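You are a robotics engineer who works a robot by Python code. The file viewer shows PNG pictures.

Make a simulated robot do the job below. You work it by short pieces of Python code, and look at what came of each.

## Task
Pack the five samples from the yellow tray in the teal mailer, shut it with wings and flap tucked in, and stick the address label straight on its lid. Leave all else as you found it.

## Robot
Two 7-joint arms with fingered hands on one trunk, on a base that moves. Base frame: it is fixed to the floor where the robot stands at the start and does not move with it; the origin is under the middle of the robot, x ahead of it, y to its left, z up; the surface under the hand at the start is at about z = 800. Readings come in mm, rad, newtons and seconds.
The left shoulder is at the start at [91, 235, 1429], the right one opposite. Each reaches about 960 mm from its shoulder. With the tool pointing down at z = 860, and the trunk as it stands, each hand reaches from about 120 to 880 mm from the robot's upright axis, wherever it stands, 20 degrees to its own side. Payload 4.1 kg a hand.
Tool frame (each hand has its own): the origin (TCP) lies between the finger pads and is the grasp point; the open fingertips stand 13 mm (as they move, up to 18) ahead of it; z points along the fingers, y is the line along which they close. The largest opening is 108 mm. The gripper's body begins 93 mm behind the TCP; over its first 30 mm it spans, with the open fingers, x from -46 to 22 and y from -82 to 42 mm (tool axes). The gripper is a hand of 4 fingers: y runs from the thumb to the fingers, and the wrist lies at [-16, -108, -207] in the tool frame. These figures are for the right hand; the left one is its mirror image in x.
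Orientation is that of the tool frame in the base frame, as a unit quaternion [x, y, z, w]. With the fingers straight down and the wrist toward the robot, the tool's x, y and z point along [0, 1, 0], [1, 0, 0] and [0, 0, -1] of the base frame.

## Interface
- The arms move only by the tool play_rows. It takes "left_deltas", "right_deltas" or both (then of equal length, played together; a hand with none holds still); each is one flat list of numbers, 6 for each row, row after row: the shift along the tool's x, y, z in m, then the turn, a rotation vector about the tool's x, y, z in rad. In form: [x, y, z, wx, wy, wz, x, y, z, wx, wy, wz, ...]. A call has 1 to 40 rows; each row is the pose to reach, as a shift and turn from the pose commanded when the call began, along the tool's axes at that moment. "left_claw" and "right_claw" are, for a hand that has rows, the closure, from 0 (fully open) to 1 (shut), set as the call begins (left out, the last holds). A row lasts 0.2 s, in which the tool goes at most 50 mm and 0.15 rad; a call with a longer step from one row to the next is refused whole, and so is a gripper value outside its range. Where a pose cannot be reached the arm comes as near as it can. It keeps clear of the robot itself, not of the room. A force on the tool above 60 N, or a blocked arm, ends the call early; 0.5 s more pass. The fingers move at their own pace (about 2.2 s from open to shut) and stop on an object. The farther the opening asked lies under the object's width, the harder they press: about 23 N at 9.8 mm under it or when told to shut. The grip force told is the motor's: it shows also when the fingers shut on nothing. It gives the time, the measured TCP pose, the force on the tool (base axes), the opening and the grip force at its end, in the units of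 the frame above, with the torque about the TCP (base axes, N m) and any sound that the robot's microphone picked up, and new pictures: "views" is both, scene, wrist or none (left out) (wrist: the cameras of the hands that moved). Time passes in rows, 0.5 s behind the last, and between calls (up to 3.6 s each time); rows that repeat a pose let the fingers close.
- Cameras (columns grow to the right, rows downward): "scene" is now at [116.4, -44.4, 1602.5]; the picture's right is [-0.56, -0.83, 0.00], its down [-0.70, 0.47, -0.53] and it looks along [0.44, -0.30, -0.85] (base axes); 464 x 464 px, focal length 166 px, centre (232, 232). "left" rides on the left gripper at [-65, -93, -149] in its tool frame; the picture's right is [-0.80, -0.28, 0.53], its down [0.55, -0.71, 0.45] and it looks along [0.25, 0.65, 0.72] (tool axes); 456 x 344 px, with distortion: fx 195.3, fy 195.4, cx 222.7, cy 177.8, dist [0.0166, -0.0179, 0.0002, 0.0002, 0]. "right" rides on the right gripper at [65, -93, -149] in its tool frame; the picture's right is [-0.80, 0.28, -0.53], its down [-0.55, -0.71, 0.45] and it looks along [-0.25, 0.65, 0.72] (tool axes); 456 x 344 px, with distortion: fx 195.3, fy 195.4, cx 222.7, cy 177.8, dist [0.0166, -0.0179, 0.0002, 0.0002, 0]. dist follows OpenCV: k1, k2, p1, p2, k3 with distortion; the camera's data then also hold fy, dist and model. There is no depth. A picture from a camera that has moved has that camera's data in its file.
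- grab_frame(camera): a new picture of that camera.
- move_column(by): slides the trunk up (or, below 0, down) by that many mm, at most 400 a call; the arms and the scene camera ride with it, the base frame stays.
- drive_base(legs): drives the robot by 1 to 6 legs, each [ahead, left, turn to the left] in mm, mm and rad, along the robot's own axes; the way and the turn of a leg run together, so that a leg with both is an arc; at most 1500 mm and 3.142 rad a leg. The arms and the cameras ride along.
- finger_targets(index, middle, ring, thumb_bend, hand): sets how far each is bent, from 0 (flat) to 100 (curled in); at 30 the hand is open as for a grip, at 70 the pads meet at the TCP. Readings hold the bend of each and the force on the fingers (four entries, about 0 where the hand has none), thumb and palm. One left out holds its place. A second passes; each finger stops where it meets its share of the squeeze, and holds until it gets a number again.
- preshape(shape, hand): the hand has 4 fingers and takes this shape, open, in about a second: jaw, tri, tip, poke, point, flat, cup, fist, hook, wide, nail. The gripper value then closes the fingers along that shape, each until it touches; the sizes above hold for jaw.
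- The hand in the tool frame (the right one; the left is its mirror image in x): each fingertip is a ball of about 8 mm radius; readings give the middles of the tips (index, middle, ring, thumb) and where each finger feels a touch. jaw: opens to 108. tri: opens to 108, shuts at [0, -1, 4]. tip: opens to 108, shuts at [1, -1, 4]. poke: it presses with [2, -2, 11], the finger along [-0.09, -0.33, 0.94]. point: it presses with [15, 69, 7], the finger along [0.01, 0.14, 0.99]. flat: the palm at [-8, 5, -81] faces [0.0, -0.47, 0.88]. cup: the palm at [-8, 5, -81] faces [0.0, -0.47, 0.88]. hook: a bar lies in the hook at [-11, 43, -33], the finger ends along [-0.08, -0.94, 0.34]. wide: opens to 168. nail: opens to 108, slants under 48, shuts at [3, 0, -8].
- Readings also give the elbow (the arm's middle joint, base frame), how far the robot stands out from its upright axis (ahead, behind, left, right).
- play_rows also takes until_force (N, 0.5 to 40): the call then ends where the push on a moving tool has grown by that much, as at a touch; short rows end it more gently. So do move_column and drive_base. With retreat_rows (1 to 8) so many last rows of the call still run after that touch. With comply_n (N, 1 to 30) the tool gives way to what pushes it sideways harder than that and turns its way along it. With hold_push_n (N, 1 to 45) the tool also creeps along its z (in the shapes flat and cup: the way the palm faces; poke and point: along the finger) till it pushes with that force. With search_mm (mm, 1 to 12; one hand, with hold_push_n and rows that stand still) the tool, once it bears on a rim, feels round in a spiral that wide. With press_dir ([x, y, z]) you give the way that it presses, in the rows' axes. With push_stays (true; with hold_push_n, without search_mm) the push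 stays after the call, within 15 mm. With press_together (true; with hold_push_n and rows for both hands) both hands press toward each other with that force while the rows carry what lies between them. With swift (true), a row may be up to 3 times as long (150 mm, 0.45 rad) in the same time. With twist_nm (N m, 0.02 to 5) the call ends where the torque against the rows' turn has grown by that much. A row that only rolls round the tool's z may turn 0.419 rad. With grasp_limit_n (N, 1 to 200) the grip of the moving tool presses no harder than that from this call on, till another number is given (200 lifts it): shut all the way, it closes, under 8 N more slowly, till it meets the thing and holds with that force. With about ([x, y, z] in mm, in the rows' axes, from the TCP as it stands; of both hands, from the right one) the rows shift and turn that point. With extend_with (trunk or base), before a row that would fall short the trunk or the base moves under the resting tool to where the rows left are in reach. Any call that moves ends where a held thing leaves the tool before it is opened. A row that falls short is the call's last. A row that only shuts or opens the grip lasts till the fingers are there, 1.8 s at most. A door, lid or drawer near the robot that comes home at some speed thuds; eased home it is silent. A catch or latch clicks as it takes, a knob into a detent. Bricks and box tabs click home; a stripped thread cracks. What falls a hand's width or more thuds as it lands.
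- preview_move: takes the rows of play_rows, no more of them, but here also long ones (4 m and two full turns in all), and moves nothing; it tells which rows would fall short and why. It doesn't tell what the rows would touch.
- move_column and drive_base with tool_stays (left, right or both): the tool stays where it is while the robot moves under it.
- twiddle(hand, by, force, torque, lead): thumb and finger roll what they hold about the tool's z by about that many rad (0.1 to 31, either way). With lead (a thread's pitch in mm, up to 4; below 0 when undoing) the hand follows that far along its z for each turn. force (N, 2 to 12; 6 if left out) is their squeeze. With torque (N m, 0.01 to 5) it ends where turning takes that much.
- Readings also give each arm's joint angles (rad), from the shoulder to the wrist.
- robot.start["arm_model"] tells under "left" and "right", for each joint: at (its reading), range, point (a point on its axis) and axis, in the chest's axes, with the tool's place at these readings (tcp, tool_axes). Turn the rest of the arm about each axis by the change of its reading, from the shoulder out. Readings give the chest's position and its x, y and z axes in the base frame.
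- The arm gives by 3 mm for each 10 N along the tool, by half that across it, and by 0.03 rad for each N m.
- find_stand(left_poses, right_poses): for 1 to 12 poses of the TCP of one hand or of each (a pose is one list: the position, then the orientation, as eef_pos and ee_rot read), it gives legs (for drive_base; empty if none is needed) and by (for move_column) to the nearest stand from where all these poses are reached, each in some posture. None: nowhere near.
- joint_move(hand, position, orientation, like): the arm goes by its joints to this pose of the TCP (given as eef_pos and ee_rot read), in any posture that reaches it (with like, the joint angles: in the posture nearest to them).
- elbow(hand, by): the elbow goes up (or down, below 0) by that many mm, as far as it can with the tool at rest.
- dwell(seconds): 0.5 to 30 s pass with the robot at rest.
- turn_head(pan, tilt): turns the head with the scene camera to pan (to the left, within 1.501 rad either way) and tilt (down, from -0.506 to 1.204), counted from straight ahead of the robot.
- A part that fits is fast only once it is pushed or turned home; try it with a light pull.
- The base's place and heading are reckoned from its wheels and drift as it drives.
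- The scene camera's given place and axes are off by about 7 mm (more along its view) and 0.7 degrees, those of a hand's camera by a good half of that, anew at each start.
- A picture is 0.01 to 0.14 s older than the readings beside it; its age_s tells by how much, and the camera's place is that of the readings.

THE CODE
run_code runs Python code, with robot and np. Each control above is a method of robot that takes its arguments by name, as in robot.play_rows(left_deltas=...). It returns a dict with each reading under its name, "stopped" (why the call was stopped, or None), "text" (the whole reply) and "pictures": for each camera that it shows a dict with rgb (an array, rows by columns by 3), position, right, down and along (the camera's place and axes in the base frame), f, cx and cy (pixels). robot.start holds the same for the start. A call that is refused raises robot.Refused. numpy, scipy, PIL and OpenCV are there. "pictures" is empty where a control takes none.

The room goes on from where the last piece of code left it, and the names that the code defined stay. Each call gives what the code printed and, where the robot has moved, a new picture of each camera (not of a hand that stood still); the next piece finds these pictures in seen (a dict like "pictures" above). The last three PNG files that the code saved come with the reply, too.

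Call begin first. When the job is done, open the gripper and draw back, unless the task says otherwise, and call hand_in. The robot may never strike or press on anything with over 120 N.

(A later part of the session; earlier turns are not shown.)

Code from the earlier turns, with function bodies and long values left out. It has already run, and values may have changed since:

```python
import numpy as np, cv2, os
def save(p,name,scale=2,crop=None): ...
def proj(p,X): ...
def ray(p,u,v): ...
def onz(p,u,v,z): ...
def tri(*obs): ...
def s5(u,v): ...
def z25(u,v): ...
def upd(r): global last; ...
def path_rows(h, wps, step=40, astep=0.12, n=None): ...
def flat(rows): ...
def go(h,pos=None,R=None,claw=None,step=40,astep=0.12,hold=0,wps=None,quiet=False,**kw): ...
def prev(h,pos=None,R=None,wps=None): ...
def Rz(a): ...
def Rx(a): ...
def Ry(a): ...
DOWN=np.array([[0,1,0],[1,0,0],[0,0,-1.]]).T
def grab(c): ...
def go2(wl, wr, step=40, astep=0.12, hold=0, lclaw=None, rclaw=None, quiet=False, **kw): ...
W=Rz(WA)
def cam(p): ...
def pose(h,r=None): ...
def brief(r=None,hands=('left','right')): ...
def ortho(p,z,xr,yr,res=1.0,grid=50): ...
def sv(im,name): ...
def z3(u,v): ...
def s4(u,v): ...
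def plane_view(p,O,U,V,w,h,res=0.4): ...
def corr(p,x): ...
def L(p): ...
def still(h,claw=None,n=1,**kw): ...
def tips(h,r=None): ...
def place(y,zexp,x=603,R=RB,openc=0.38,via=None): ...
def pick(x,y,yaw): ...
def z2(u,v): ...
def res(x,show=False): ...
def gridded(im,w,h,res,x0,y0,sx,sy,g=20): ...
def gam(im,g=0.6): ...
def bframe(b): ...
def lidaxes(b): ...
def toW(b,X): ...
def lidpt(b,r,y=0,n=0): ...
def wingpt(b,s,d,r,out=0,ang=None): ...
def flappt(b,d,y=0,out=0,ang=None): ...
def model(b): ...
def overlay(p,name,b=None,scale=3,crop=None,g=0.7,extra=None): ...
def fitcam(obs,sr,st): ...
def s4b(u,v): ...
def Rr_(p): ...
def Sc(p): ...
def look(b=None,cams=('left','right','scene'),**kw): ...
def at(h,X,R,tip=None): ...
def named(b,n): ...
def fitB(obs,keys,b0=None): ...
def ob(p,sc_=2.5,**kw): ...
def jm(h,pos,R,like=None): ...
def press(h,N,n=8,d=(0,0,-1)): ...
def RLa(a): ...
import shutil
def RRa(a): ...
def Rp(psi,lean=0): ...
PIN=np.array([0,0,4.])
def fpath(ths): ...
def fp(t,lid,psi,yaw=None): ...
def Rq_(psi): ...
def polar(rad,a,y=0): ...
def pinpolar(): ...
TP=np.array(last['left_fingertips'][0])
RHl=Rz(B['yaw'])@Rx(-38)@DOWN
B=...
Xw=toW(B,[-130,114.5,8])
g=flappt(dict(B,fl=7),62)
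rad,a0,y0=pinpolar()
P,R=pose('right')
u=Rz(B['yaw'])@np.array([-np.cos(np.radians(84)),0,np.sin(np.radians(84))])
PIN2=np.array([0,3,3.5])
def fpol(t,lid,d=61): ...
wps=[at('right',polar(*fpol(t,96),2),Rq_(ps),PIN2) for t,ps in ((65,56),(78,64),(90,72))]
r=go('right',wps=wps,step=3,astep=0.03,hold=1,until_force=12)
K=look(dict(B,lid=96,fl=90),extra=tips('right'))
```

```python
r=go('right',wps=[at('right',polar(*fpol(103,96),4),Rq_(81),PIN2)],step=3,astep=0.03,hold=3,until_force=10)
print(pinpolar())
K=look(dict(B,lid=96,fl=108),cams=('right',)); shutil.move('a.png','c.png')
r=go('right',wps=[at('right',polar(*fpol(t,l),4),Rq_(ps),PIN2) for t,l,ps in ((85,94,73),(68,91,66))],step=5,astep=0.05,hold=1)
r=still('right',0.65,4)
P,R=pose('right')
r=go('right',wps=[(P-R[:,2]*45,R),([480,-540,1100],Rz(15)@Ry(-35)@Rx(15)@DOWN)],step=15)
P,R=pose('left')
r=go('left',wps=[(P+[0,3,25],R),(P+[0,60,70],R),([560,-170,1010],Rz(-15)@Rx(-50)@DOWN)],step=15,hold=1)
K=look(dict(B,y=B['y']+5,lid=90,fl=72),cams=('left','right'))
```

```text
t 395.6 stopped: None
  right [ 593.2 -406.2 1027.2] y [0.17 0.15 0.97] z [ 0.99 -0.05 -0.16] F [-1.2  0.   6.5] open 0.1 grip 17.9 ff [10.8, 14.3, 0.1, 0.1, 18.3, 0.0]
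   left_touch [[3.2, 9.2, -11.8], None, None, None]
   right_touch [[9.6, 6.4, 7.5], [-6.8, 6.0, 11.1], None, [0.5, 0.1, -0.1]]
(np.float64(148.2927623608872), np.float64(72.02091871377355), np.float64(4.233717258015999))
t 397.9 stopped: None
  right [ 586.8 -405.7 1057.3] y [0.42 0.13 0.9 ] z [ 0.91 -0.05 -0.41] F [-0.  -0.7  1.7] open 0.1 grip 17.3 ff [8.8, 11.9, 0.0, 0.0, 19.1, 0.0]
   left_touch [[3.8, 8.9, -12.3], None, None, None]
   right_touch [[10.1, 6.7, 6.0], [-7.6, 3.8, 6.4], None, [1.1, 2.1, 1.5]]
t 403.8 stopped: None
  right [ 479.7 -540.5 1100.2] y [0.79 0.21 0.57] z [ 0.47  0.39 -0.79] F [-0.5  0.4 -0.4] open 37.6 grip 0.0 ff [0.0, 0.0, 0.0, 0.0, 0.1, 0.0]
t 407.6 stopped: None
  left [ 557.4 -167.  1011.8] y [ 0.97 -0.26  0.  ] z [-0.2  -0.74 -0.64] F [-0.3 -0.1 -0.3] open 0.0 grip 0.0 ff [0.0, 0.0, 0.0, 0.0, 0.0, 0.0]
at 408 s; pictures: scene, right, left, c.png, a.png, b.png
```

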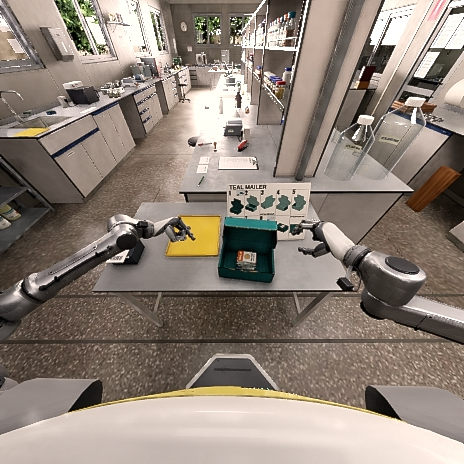

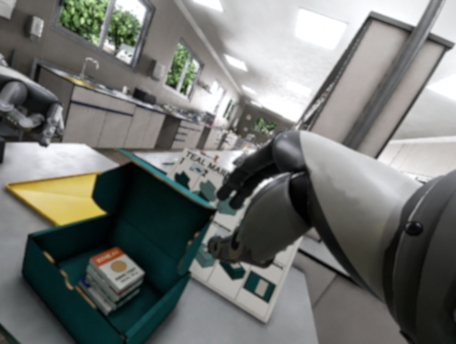

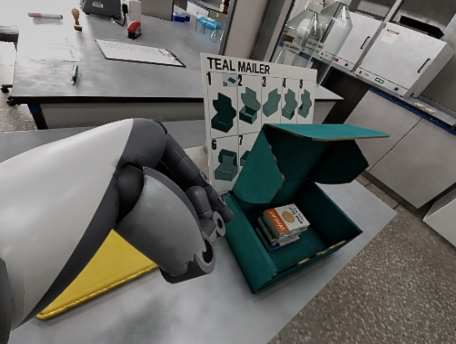

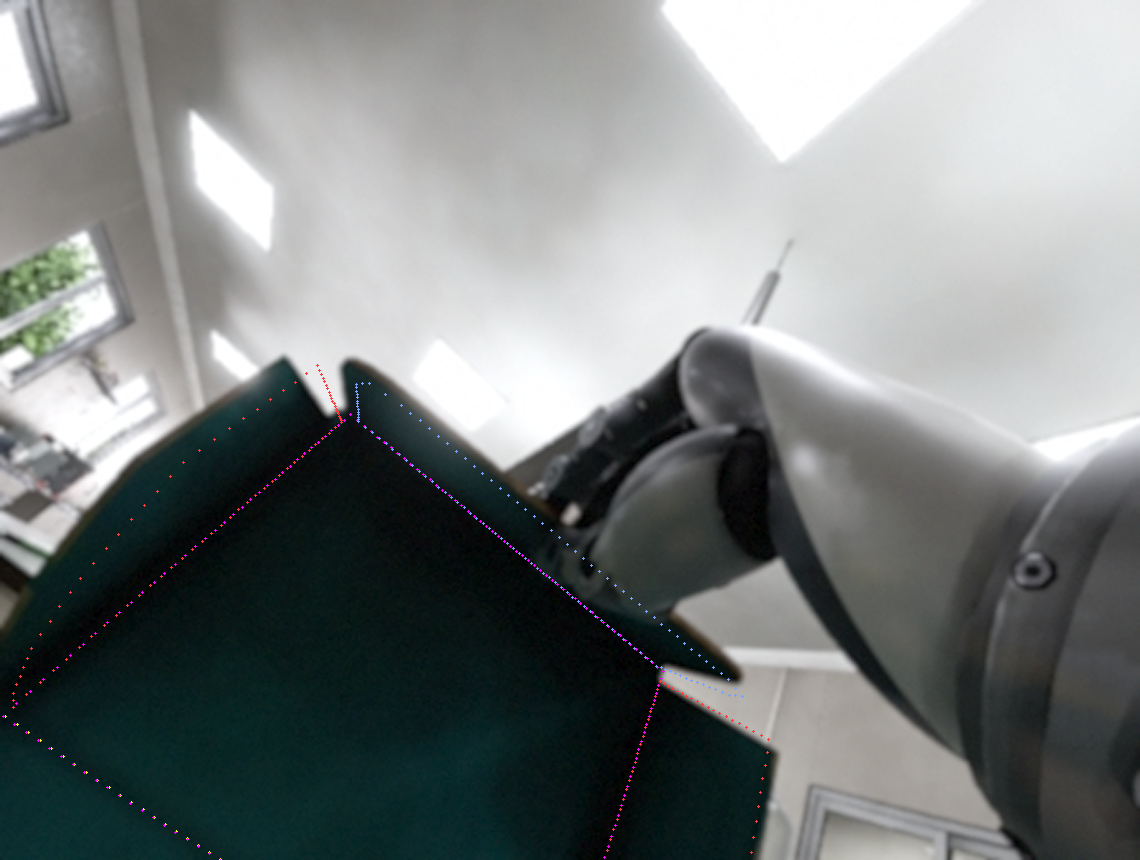

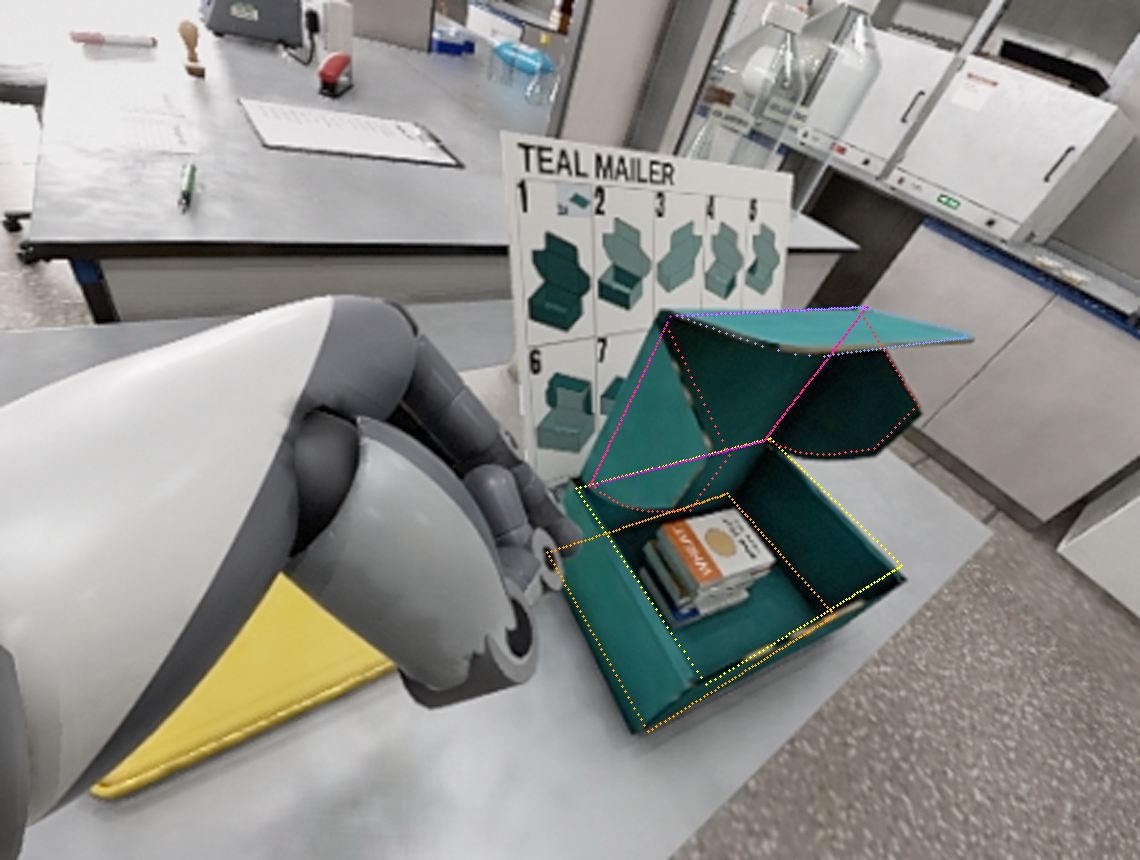

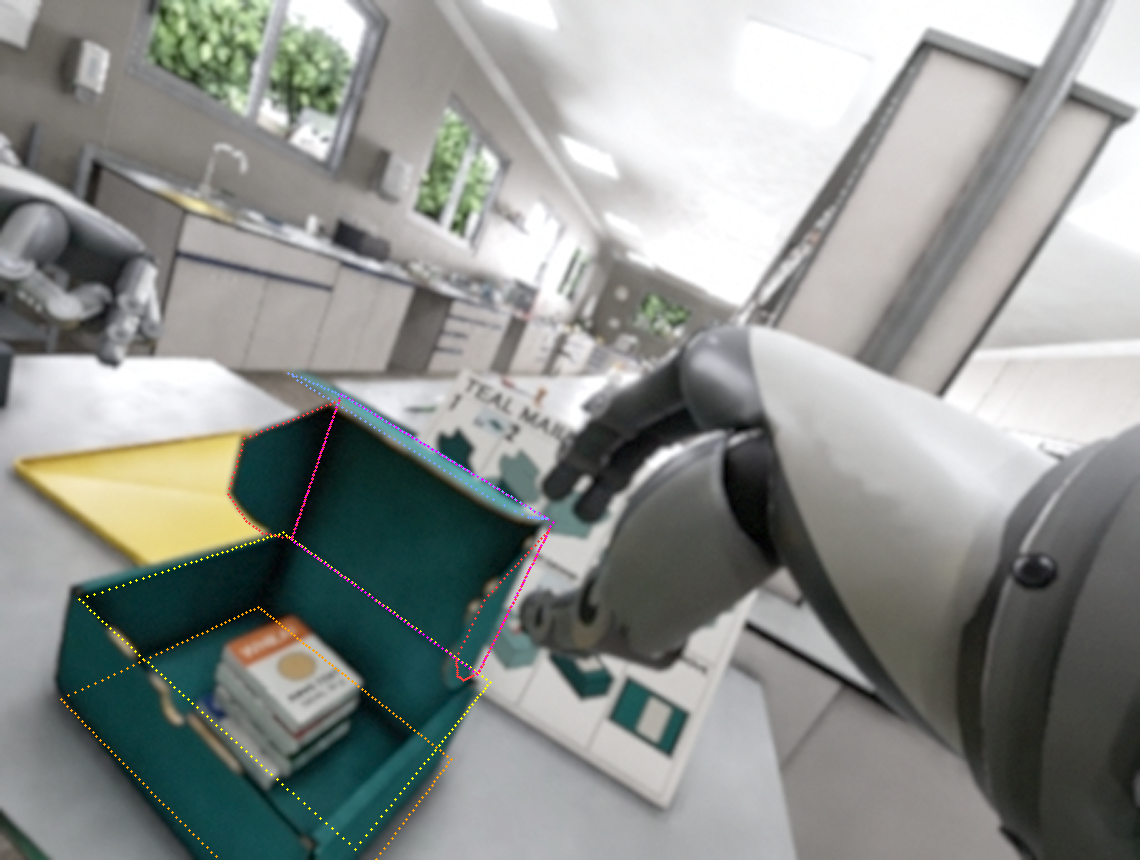

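```python
B=fitB(ob(K['left'],FLb=(634,734),FLt=(692,688),FRt=(906,578),BLt=(566,487),lidL=(661,312),lidR=(863,310),wlT=(711,448),wlB=(676,509),wrT=(921,411),wrB=(878,455),fL=(778,348))+ob(K['right'],FLt=(72,590),FLb=(56,682),FRt=(312,852),wlT=(240,437),wlB=(228,490),wrT=(474,607),wrB=(451,672)),['x','y','yaw','lid','wl','wr','fl'],dict(B,y=B['y']+5,lid=90,fl=72))
# put the left camera in the plane of each wing
def camat(h,C,R): return (np.array(C,float)-R@np.array([-65 if h=='left' else 65,-93,-149.]),R)
Rv=Rz(B['yaw']+8)@Ry(-12)@Rx(-15)@DOWN
r=go('left',wps=[([480,-230,1020],Rz(0)@Rx(-30)@DOWN),camat('left',toW(B,[-290,108,225]),Rv)],step=25,hold=2)
K=look(B,cams=('left',)); Kw1=K['left']
```

```text
{'x': 639.3, 'y': -402.3, 'yaw': -6.1, 'lid': 90.7, 'wl': 89.1, 'wr': 85.4, 'fl': 72.0} max res 4.4
t 410.0 stopped: None
  left [ 486.4 -237.2  973.6] y [0.98 0.04 0.2 ] z [ 0.21 -0.25 -0.94] F [-0.   0.3  0.2] open 0.0 grip 0.1 ff [0.0, 0.1, 0.0, 0.0, 0.0, 0.0]
at 410 s; pictures: scene, left, a.png
```

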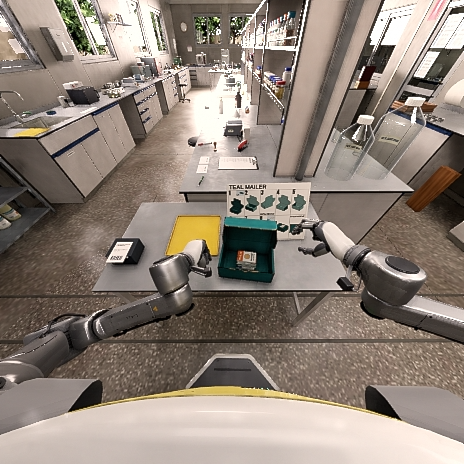

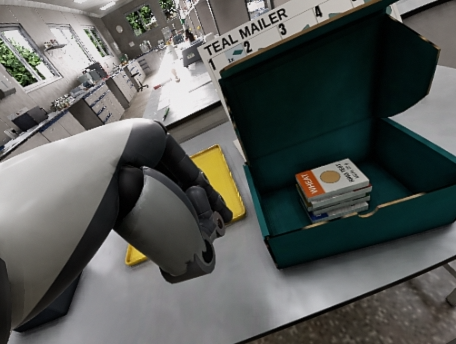

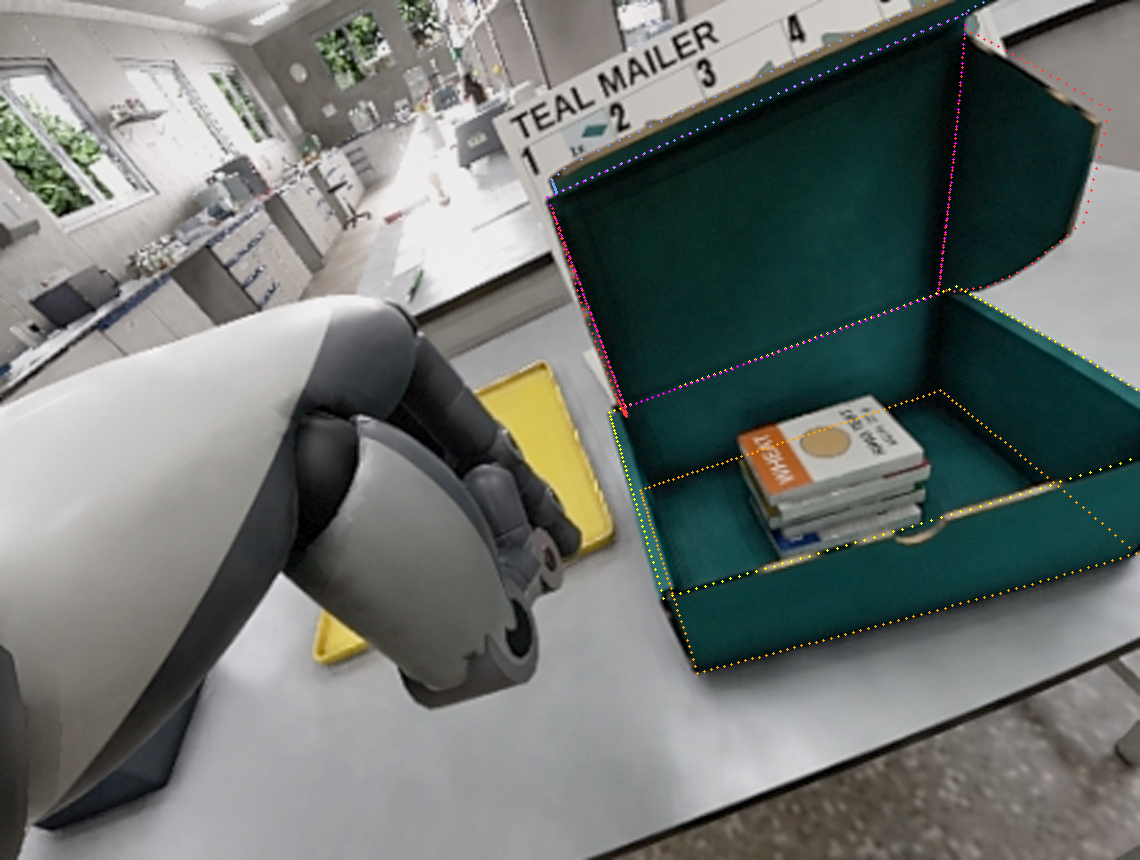

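```python
r=go('right',[520,-720,1040],Rz(15)@Ry(-10)@Rx(40)@DOWN,step=30)
Rv=Rz(B['yaw']+22)@Ry(-12)@Rx(-15)@DOWN
wps=[camat('left',toW(B,[-290,0,235]),Rz(B['yaw']+15)@Ry(-12)@Rx(-15)@DOWN),camat('left',toW(B,[-280,-108,235]),Rv)]
print(wps[-1][0]); q=prev('left',wps=wps)
if 'short' not in q['text']:
    r=go('left',wps=wps,step=25,hold=2)
    K=look(dict(B,wr=88),cams=('left',)); Kw2=K['left']
    save(gam(Kw2['rgb'],0.6),'b.png',5,(200,40,400,260))
```

```text
t 412.4 stopped: None
  right [ 520.8 -717.5 1039.4] y [0.95 0.25 0.18] z [-0.03  0.66 -0.75] F [-0.6 -0.2 -0.1] open 37.6 grip 0.1 ff [0.0, 0.1, 0.0, 0.1, 0.0, 0.0]
[ 462.356 -422.562  985.102]
every row is in reach
left fingertips at the last pose, as now bent (base frame): [[257.0, -575.0, 984.0], [247.0, -547.0, 1031.0], [245.0, -528.0, 1034.0], [246.0, -564.0, 1028.0]]
t 414.7 stopped: None
  left [ 461.9 -422.6  986.7] y [0.94 0.27 0.21] z [ 0.27 -0.19 -0.94] F [ 0.5  0.  -0.3] open 0.0 grip 0.0 ff [0.1, 0.1, 0.0, 0.1, 0.0, 0.0]
at 415 s; pictures: scene, right, left, a.png, b.png
```

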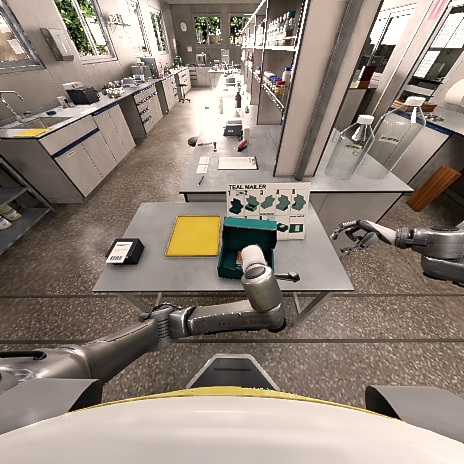

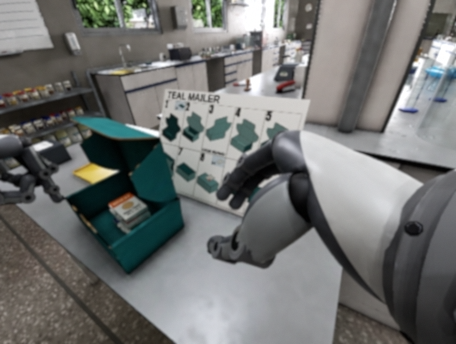

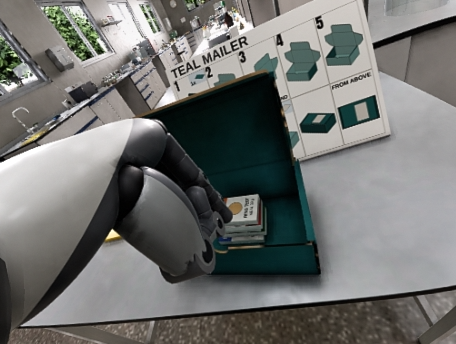

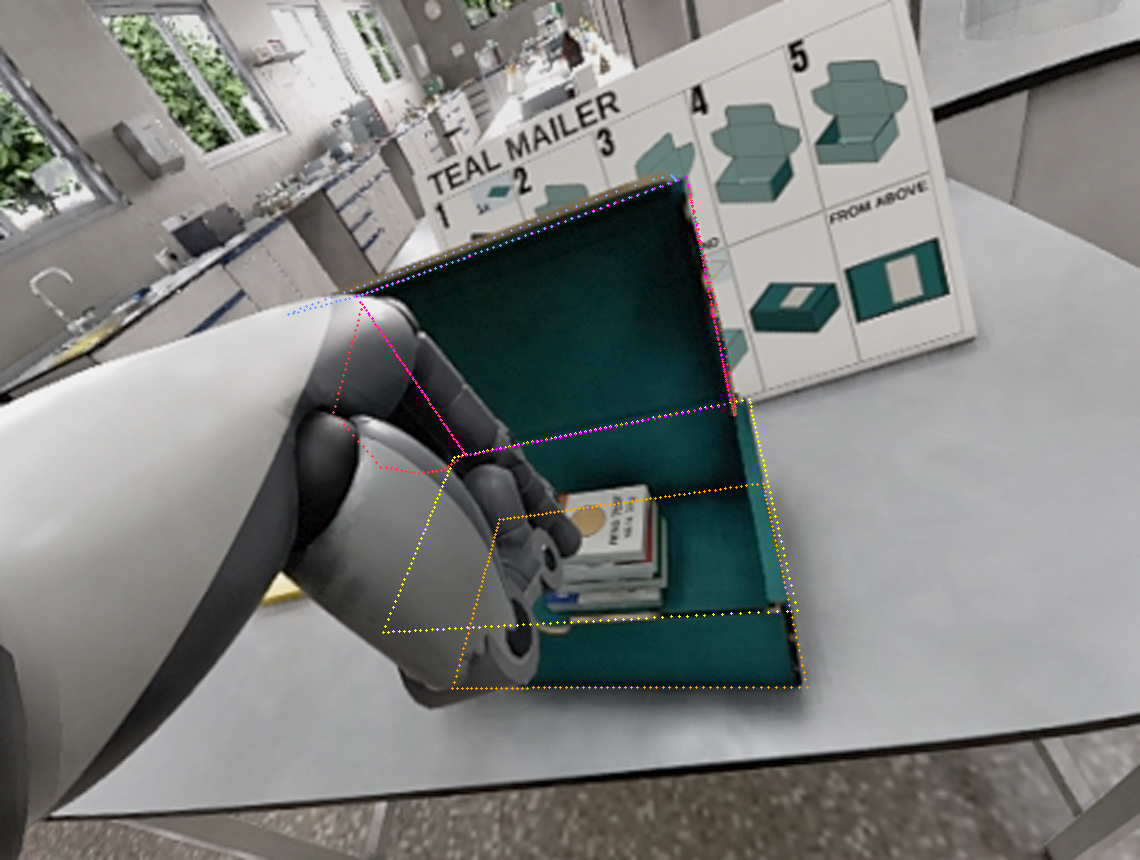

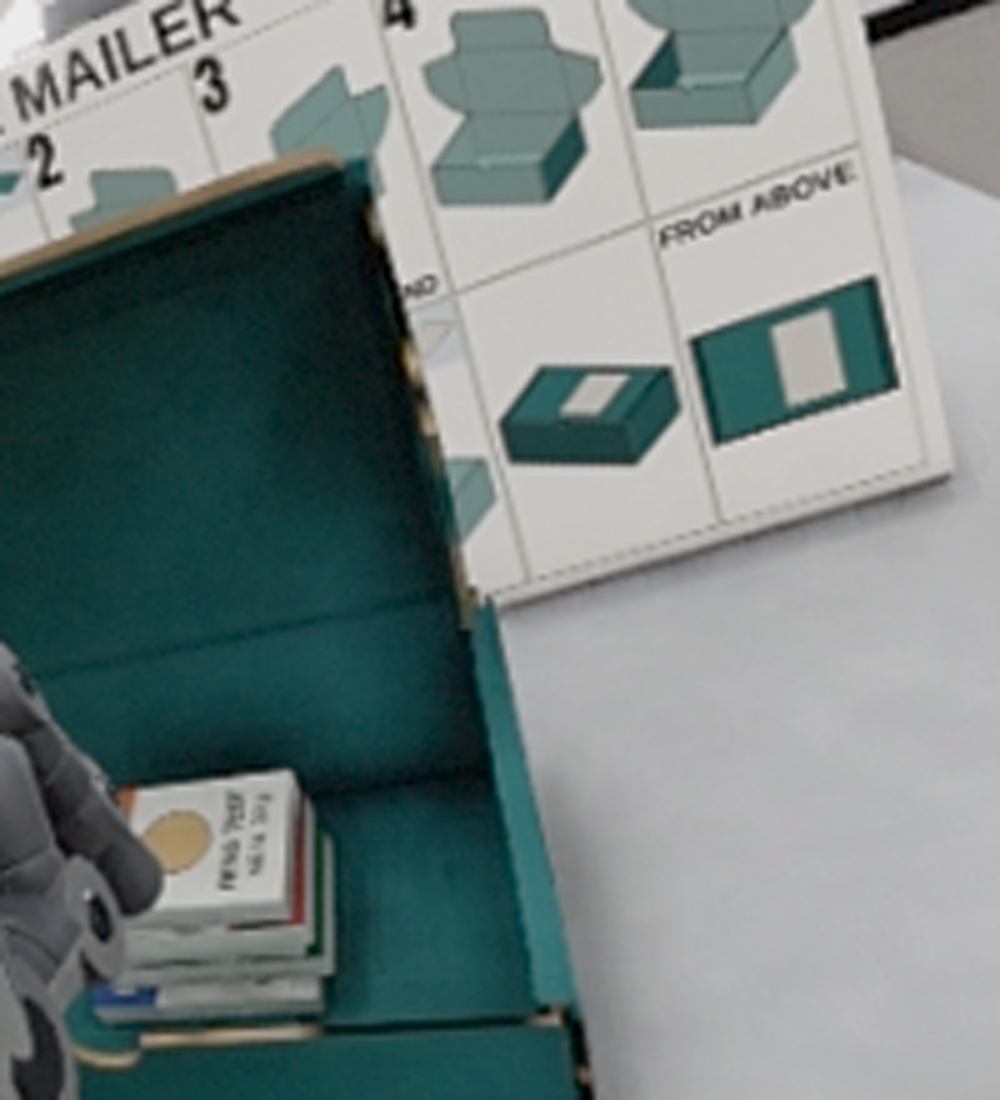

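```python
B.update(wr=88,wl=89,lid=90.5,fl=71)
r=go('left',wps=[([470,-250,1010],Rz(0)@Ry(-5)@Rx(-30)@DOWN),([590,-110,990],Rz(-25)@Rx(-55)@DOWN)],step=30)
def ridge(phi,dr=0,dn=0,y=0):
    b=dict(B,lid=phi)
    return at('right',lidpt(b,149+dr,y,12.9+dn),Rz(B['yaw'])@Ry(-(-30+90-phi))@DOWN,np.array([0,0,3.7]))
wps=[([580,-560,1130],Rz(0)@Ry(10)@Rx(15)@DOWN),ridge(90.5,55,-4),ridge(90.5,22,-4)]
q=prev('right',wps=wps+[ridge(p) for p in (90,75,60,45,30,12)])
if 'short' not in q['text']:
    r=go('right',wps=wps,step=25,hold=1)
    print(r['right_fingertips'])
    r=go('right',wps=[ridge(90,6,-3),ridge(87,0,-1)]+[ridge(p) for p in (83,79,75,70,65)],step=4,hold=1,until_force=8)
    K=look(dict(B,lid=65,fl=86),cams=('left','scene'),extra=tips('right'))
```

```text
t 417.7 stopped: None
  left [ 591.7 -110.9  989.3] y [ 0.91 -0.42  0.01] z [-0.34 -0.75 -0.57] F [-0.3 -0.7 -0.6] open 0.0 grip 0.1 ff [0.1, 0.0, 0.1, 0.1, 0.1, 0.1]
right hand would fall short: row 21, 22 (row 21: joint 6, 7 at its end (1 is at the shoulder); short by 15.0 mm and 0.105 rad; another posture of the arm reaches the last pose; with extend_with the robot looks for a place from which the rows are in reach)
right fingertips at the last pose, as now bent (base frame): [[315.0, -552.0, 924.0], [306.0, -568.0, 924.0], [236.0, -549.0, 942.0], [278.0, -544.0, 885.0]]
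at 418 s; pictures: scene, left
```

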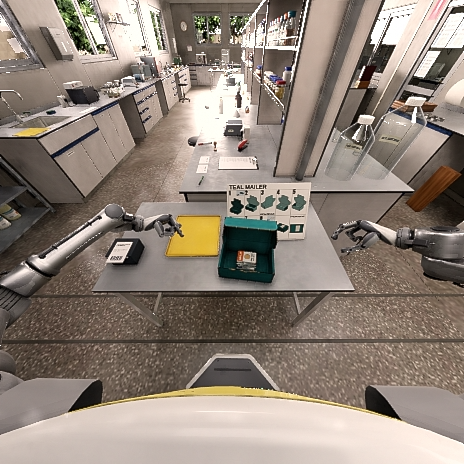

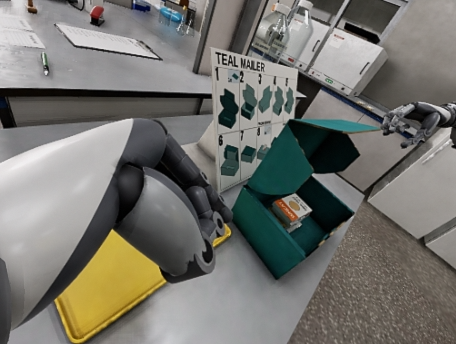

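```python
q=prev('right',wps=wps+[ridge(p) for p in (90,75,60,45,32)])
if 'short' not in q['text']:
    r=go('right',wps=wps,step=25,hold=1)
    print(r['right_fingertips'],r['right_joint angles'])
    r=go('right',wps=[ridge(90,6,-3),ridge(87,0,-1)]+[ridge(p) for p in (83,79,75,70,65)],step=4,hold=1,until_force=8)
    K=look(dict(B,lid=65,fl=86),cams=('left','scene'),extra=tips('right'))
```

```text
every row is in reach
right fingertips at the last pose, as now bent (base frame): [[333.0, -563.0, 966.0], [324.0, -578.0, 966.0], [263.0, -564.0, 1007.0], [287.0, -549.0, 942.0]]
t 424.1 stopped: None
  right [ 632.8 -404.3 1061.7] y [ 0.86 -0.09 -0.51] z [-0.5   0.05 -0.86] F [-0.1 -0.  -0.5] open 37.6 grip 0.1 ff [0.0, 0.1, 0.0, 0.1, 0.0, 0.0]
[[9.8, 26.8, 4.1], [-8.2, 25.6, 3.6], [-27.2, -8.7, -59.9], [-1.9, -26.6, 3.1]] [1.883, 0.689, -2.002, 1.728, 1.801, -0.925, 1.365]
t 429.8 stopped: None
  right [ 564.5 -395.3 1021.1] y [ 0.99 -0.11 -0.09] z [-0.09  0.01 -1.  ] F [1.  0.3 0.1] open 37.9 grip 0.1 ff [0.4, 0.4, 0.0, 0.0, 0.8, 0.0]
   right_touch [[8.9, 21.1, 8.0], [-9.4, 20.9, 8.6], None, [0.3, -28.2, 11.7]]
at 430 s; pictures: scene, right, a.png, b.png
```

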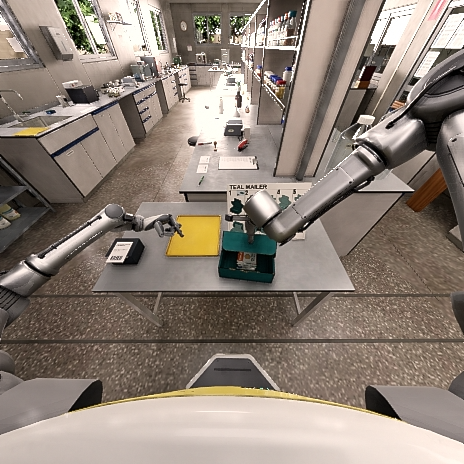

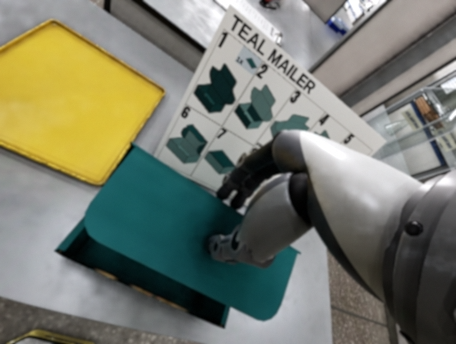

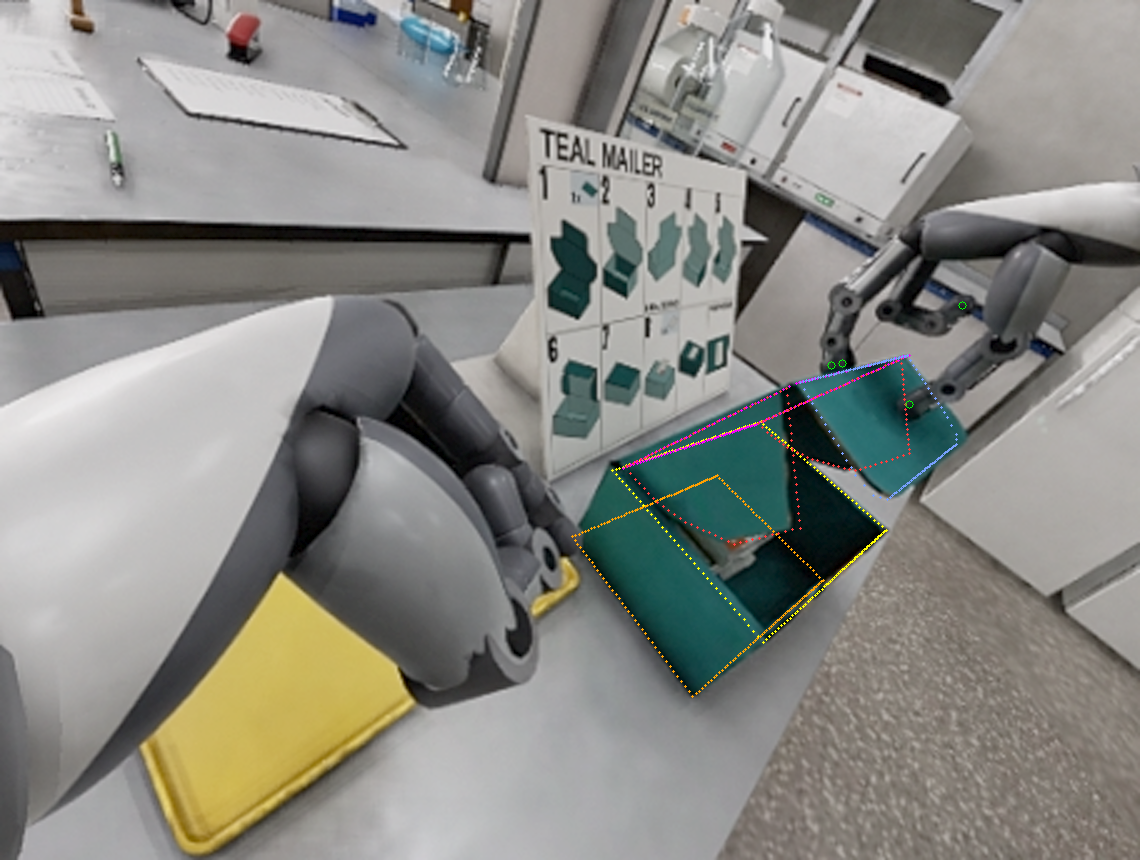

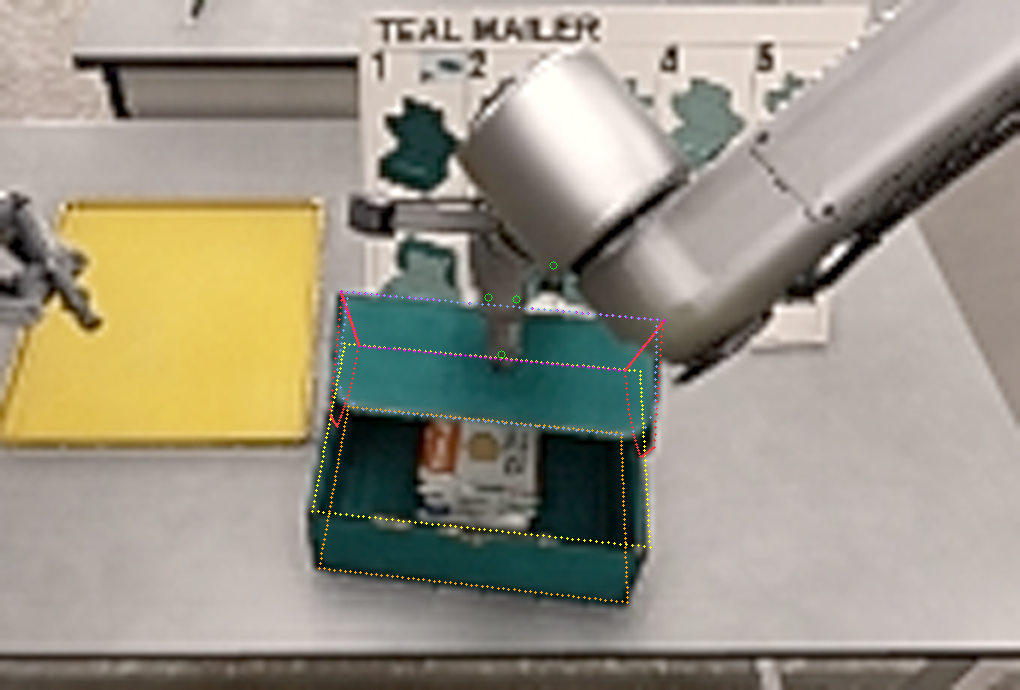

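```python
r=go('right',wps=[ridge(p,dr) for p,dr in ((60,0),(55,1),(50,2),(45,2))],step=4,hold=1,until_force=5)
print(r['right_joint angles'],W.T@np.array(r['right_elbow']))
K=look(dict(B,lid=45,fl=82))
```

```text
t 433.4 stopped: None
  right [ 524.1 -389.4  988.4] y [ 0.96 -0.1   0.26] z [ 0.26 -0.03 -0.97] F [0.5 0.9 1.6] open 36.9 grip 0.7 ff [0.1, 0.9, 0.0, 0.0, 1.2, 0.0]
   right_touch [None, [-8.1, 19.3, 6.9], None, [2.5, -28.6, 12.4]]
[1.567, 0.607, -2.145, 2.34, 0.332, -1.628, 2.52] [ 465.241 -659.142 1347.9  ]
at 433 s; pictures: scene, right, a.png, b.png, c.png
```

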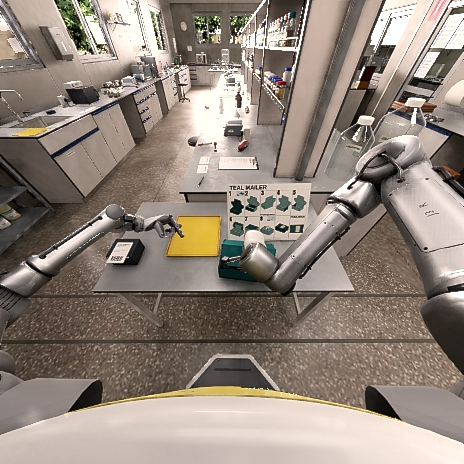

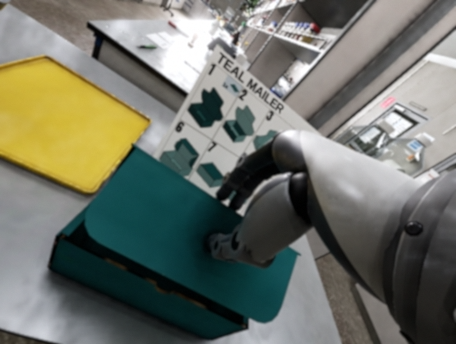

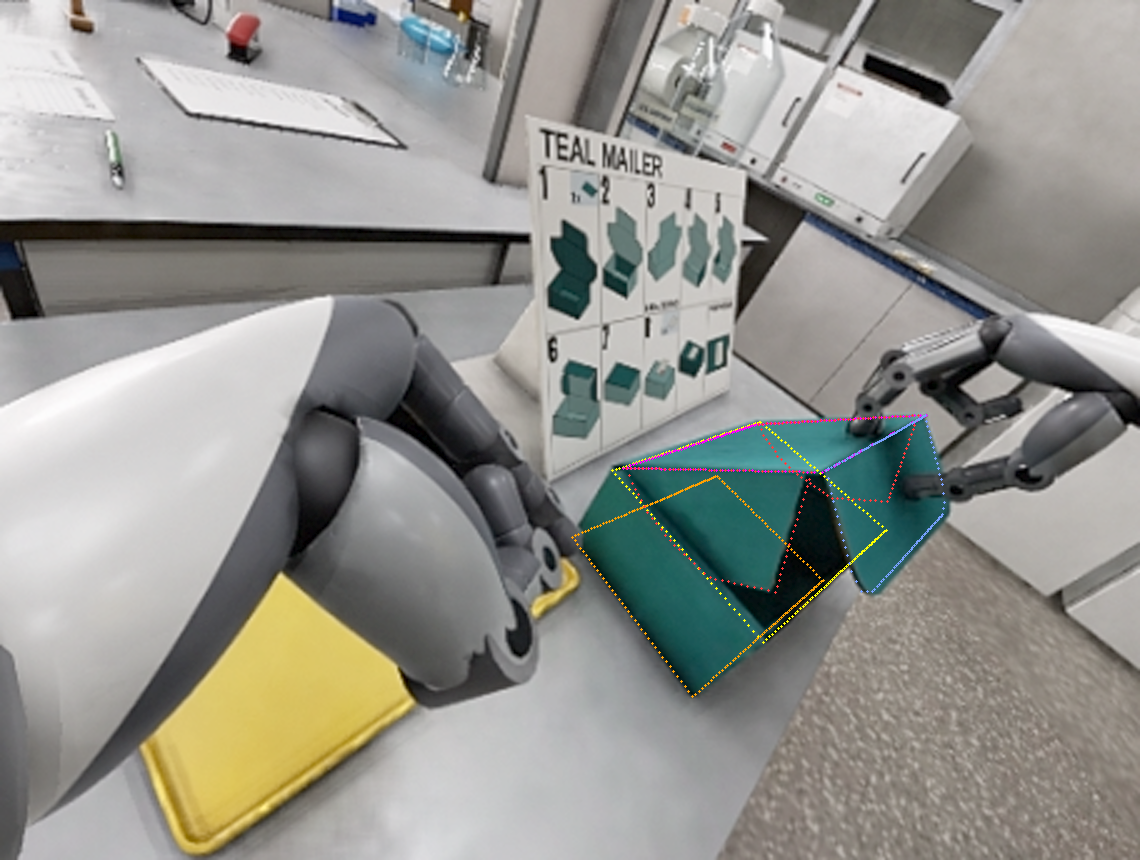

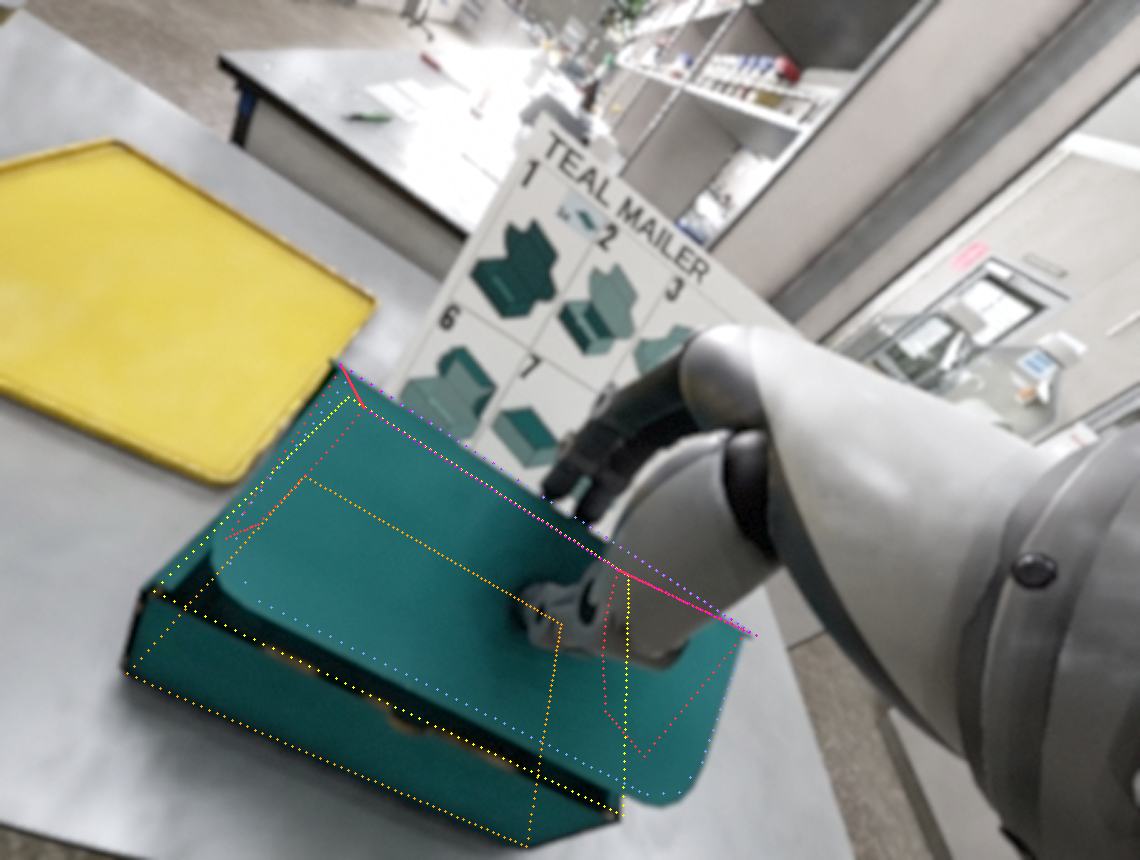

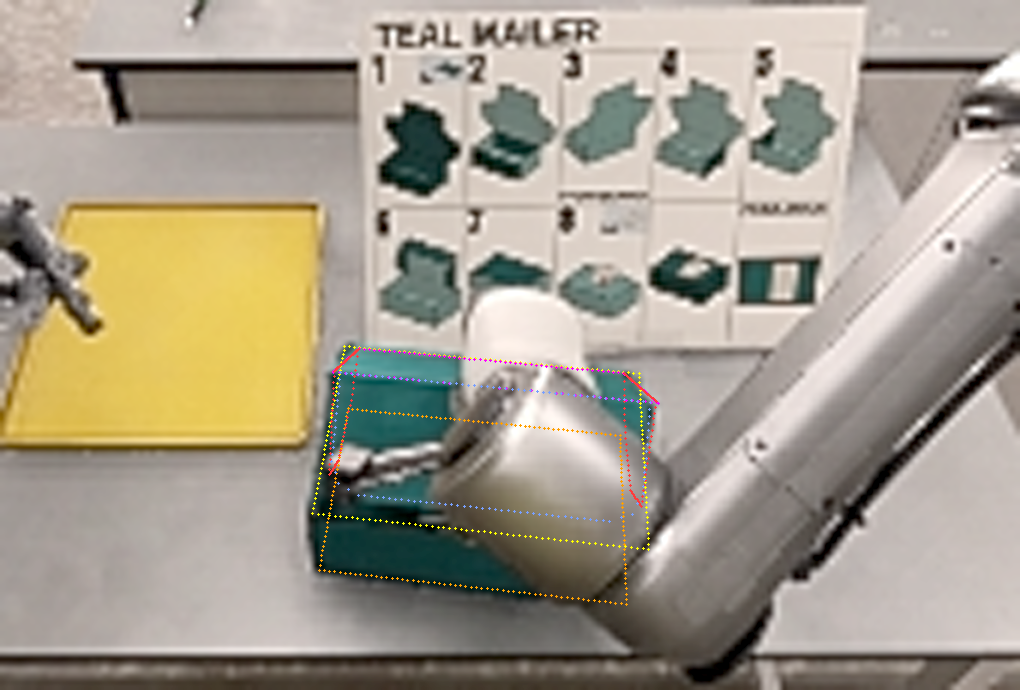

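```python
r=upd(robot.finger_targets(thumb_bend=32,hand='right'))
FT=np.array([0.8,26,3.8]); Rc=Rz(B['yaw'])@Ry(-12)@DOWN
def onlid(phi,r_=137,n=-9.5,R=None): return at('right',lidpt(dict(B,lid=phi),r_,0,n),Rc if R is None else R,FT)
wps=[onlid(p) for p in (40,35,30,25,20,14)]
q=prev('right',wps=wps)
if 'short' not in q['text']:
    r=go('right',wps=wps,step=5,hold=4,until_force=5)
    K=look(dict(B,lid=14,fl=72),cams=('left',)); shutil.move('a.png','c.png')
    r=go('right',wps=[onlid(p) for p in (22,30,38,46,54)]+[onlid(58,150,-25)],step=7,hold=1)
    K=look(dict(B,lid=46,fl=71),cams=('left','right'))
```

```text
every row is in reach
right fingertips at the last pose, as now bent (base frame): [[317.0, -550.0, 931.0], [307.0, -565.0, 931.0], [259.0, -559.0, 987.0], [238.0, -523.0, 914.0]]
t 439.2 stopped: None
  right [ 482.5 -385.6  930.5] y [ 0.97 -0.11  0.21] z [ 0.21 -0.02 -0.98] F [0.1 0.1 0.8] open 70.1 grip 0.5 ff [0.1, 1.1, 0.0, 0.0, 0.0, 0.1]
   right_touch [None, [-9.1, 23.4, 11.5], None, None]
t 443.7 stopped: None
  right [ 555.3 -395.4 1026.1] y [ 0.97 -0.11  0.21] z [ 0.21 -0.01 -0.98] F [-0.1 -0.4  0.6] open 70.7 grip 0.0 ff [0.1, 0.0, 0.0, 0.1, 0.0, 0.1]
at 444 s; pictures: scene, right, c.png, a.png, b.png
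```

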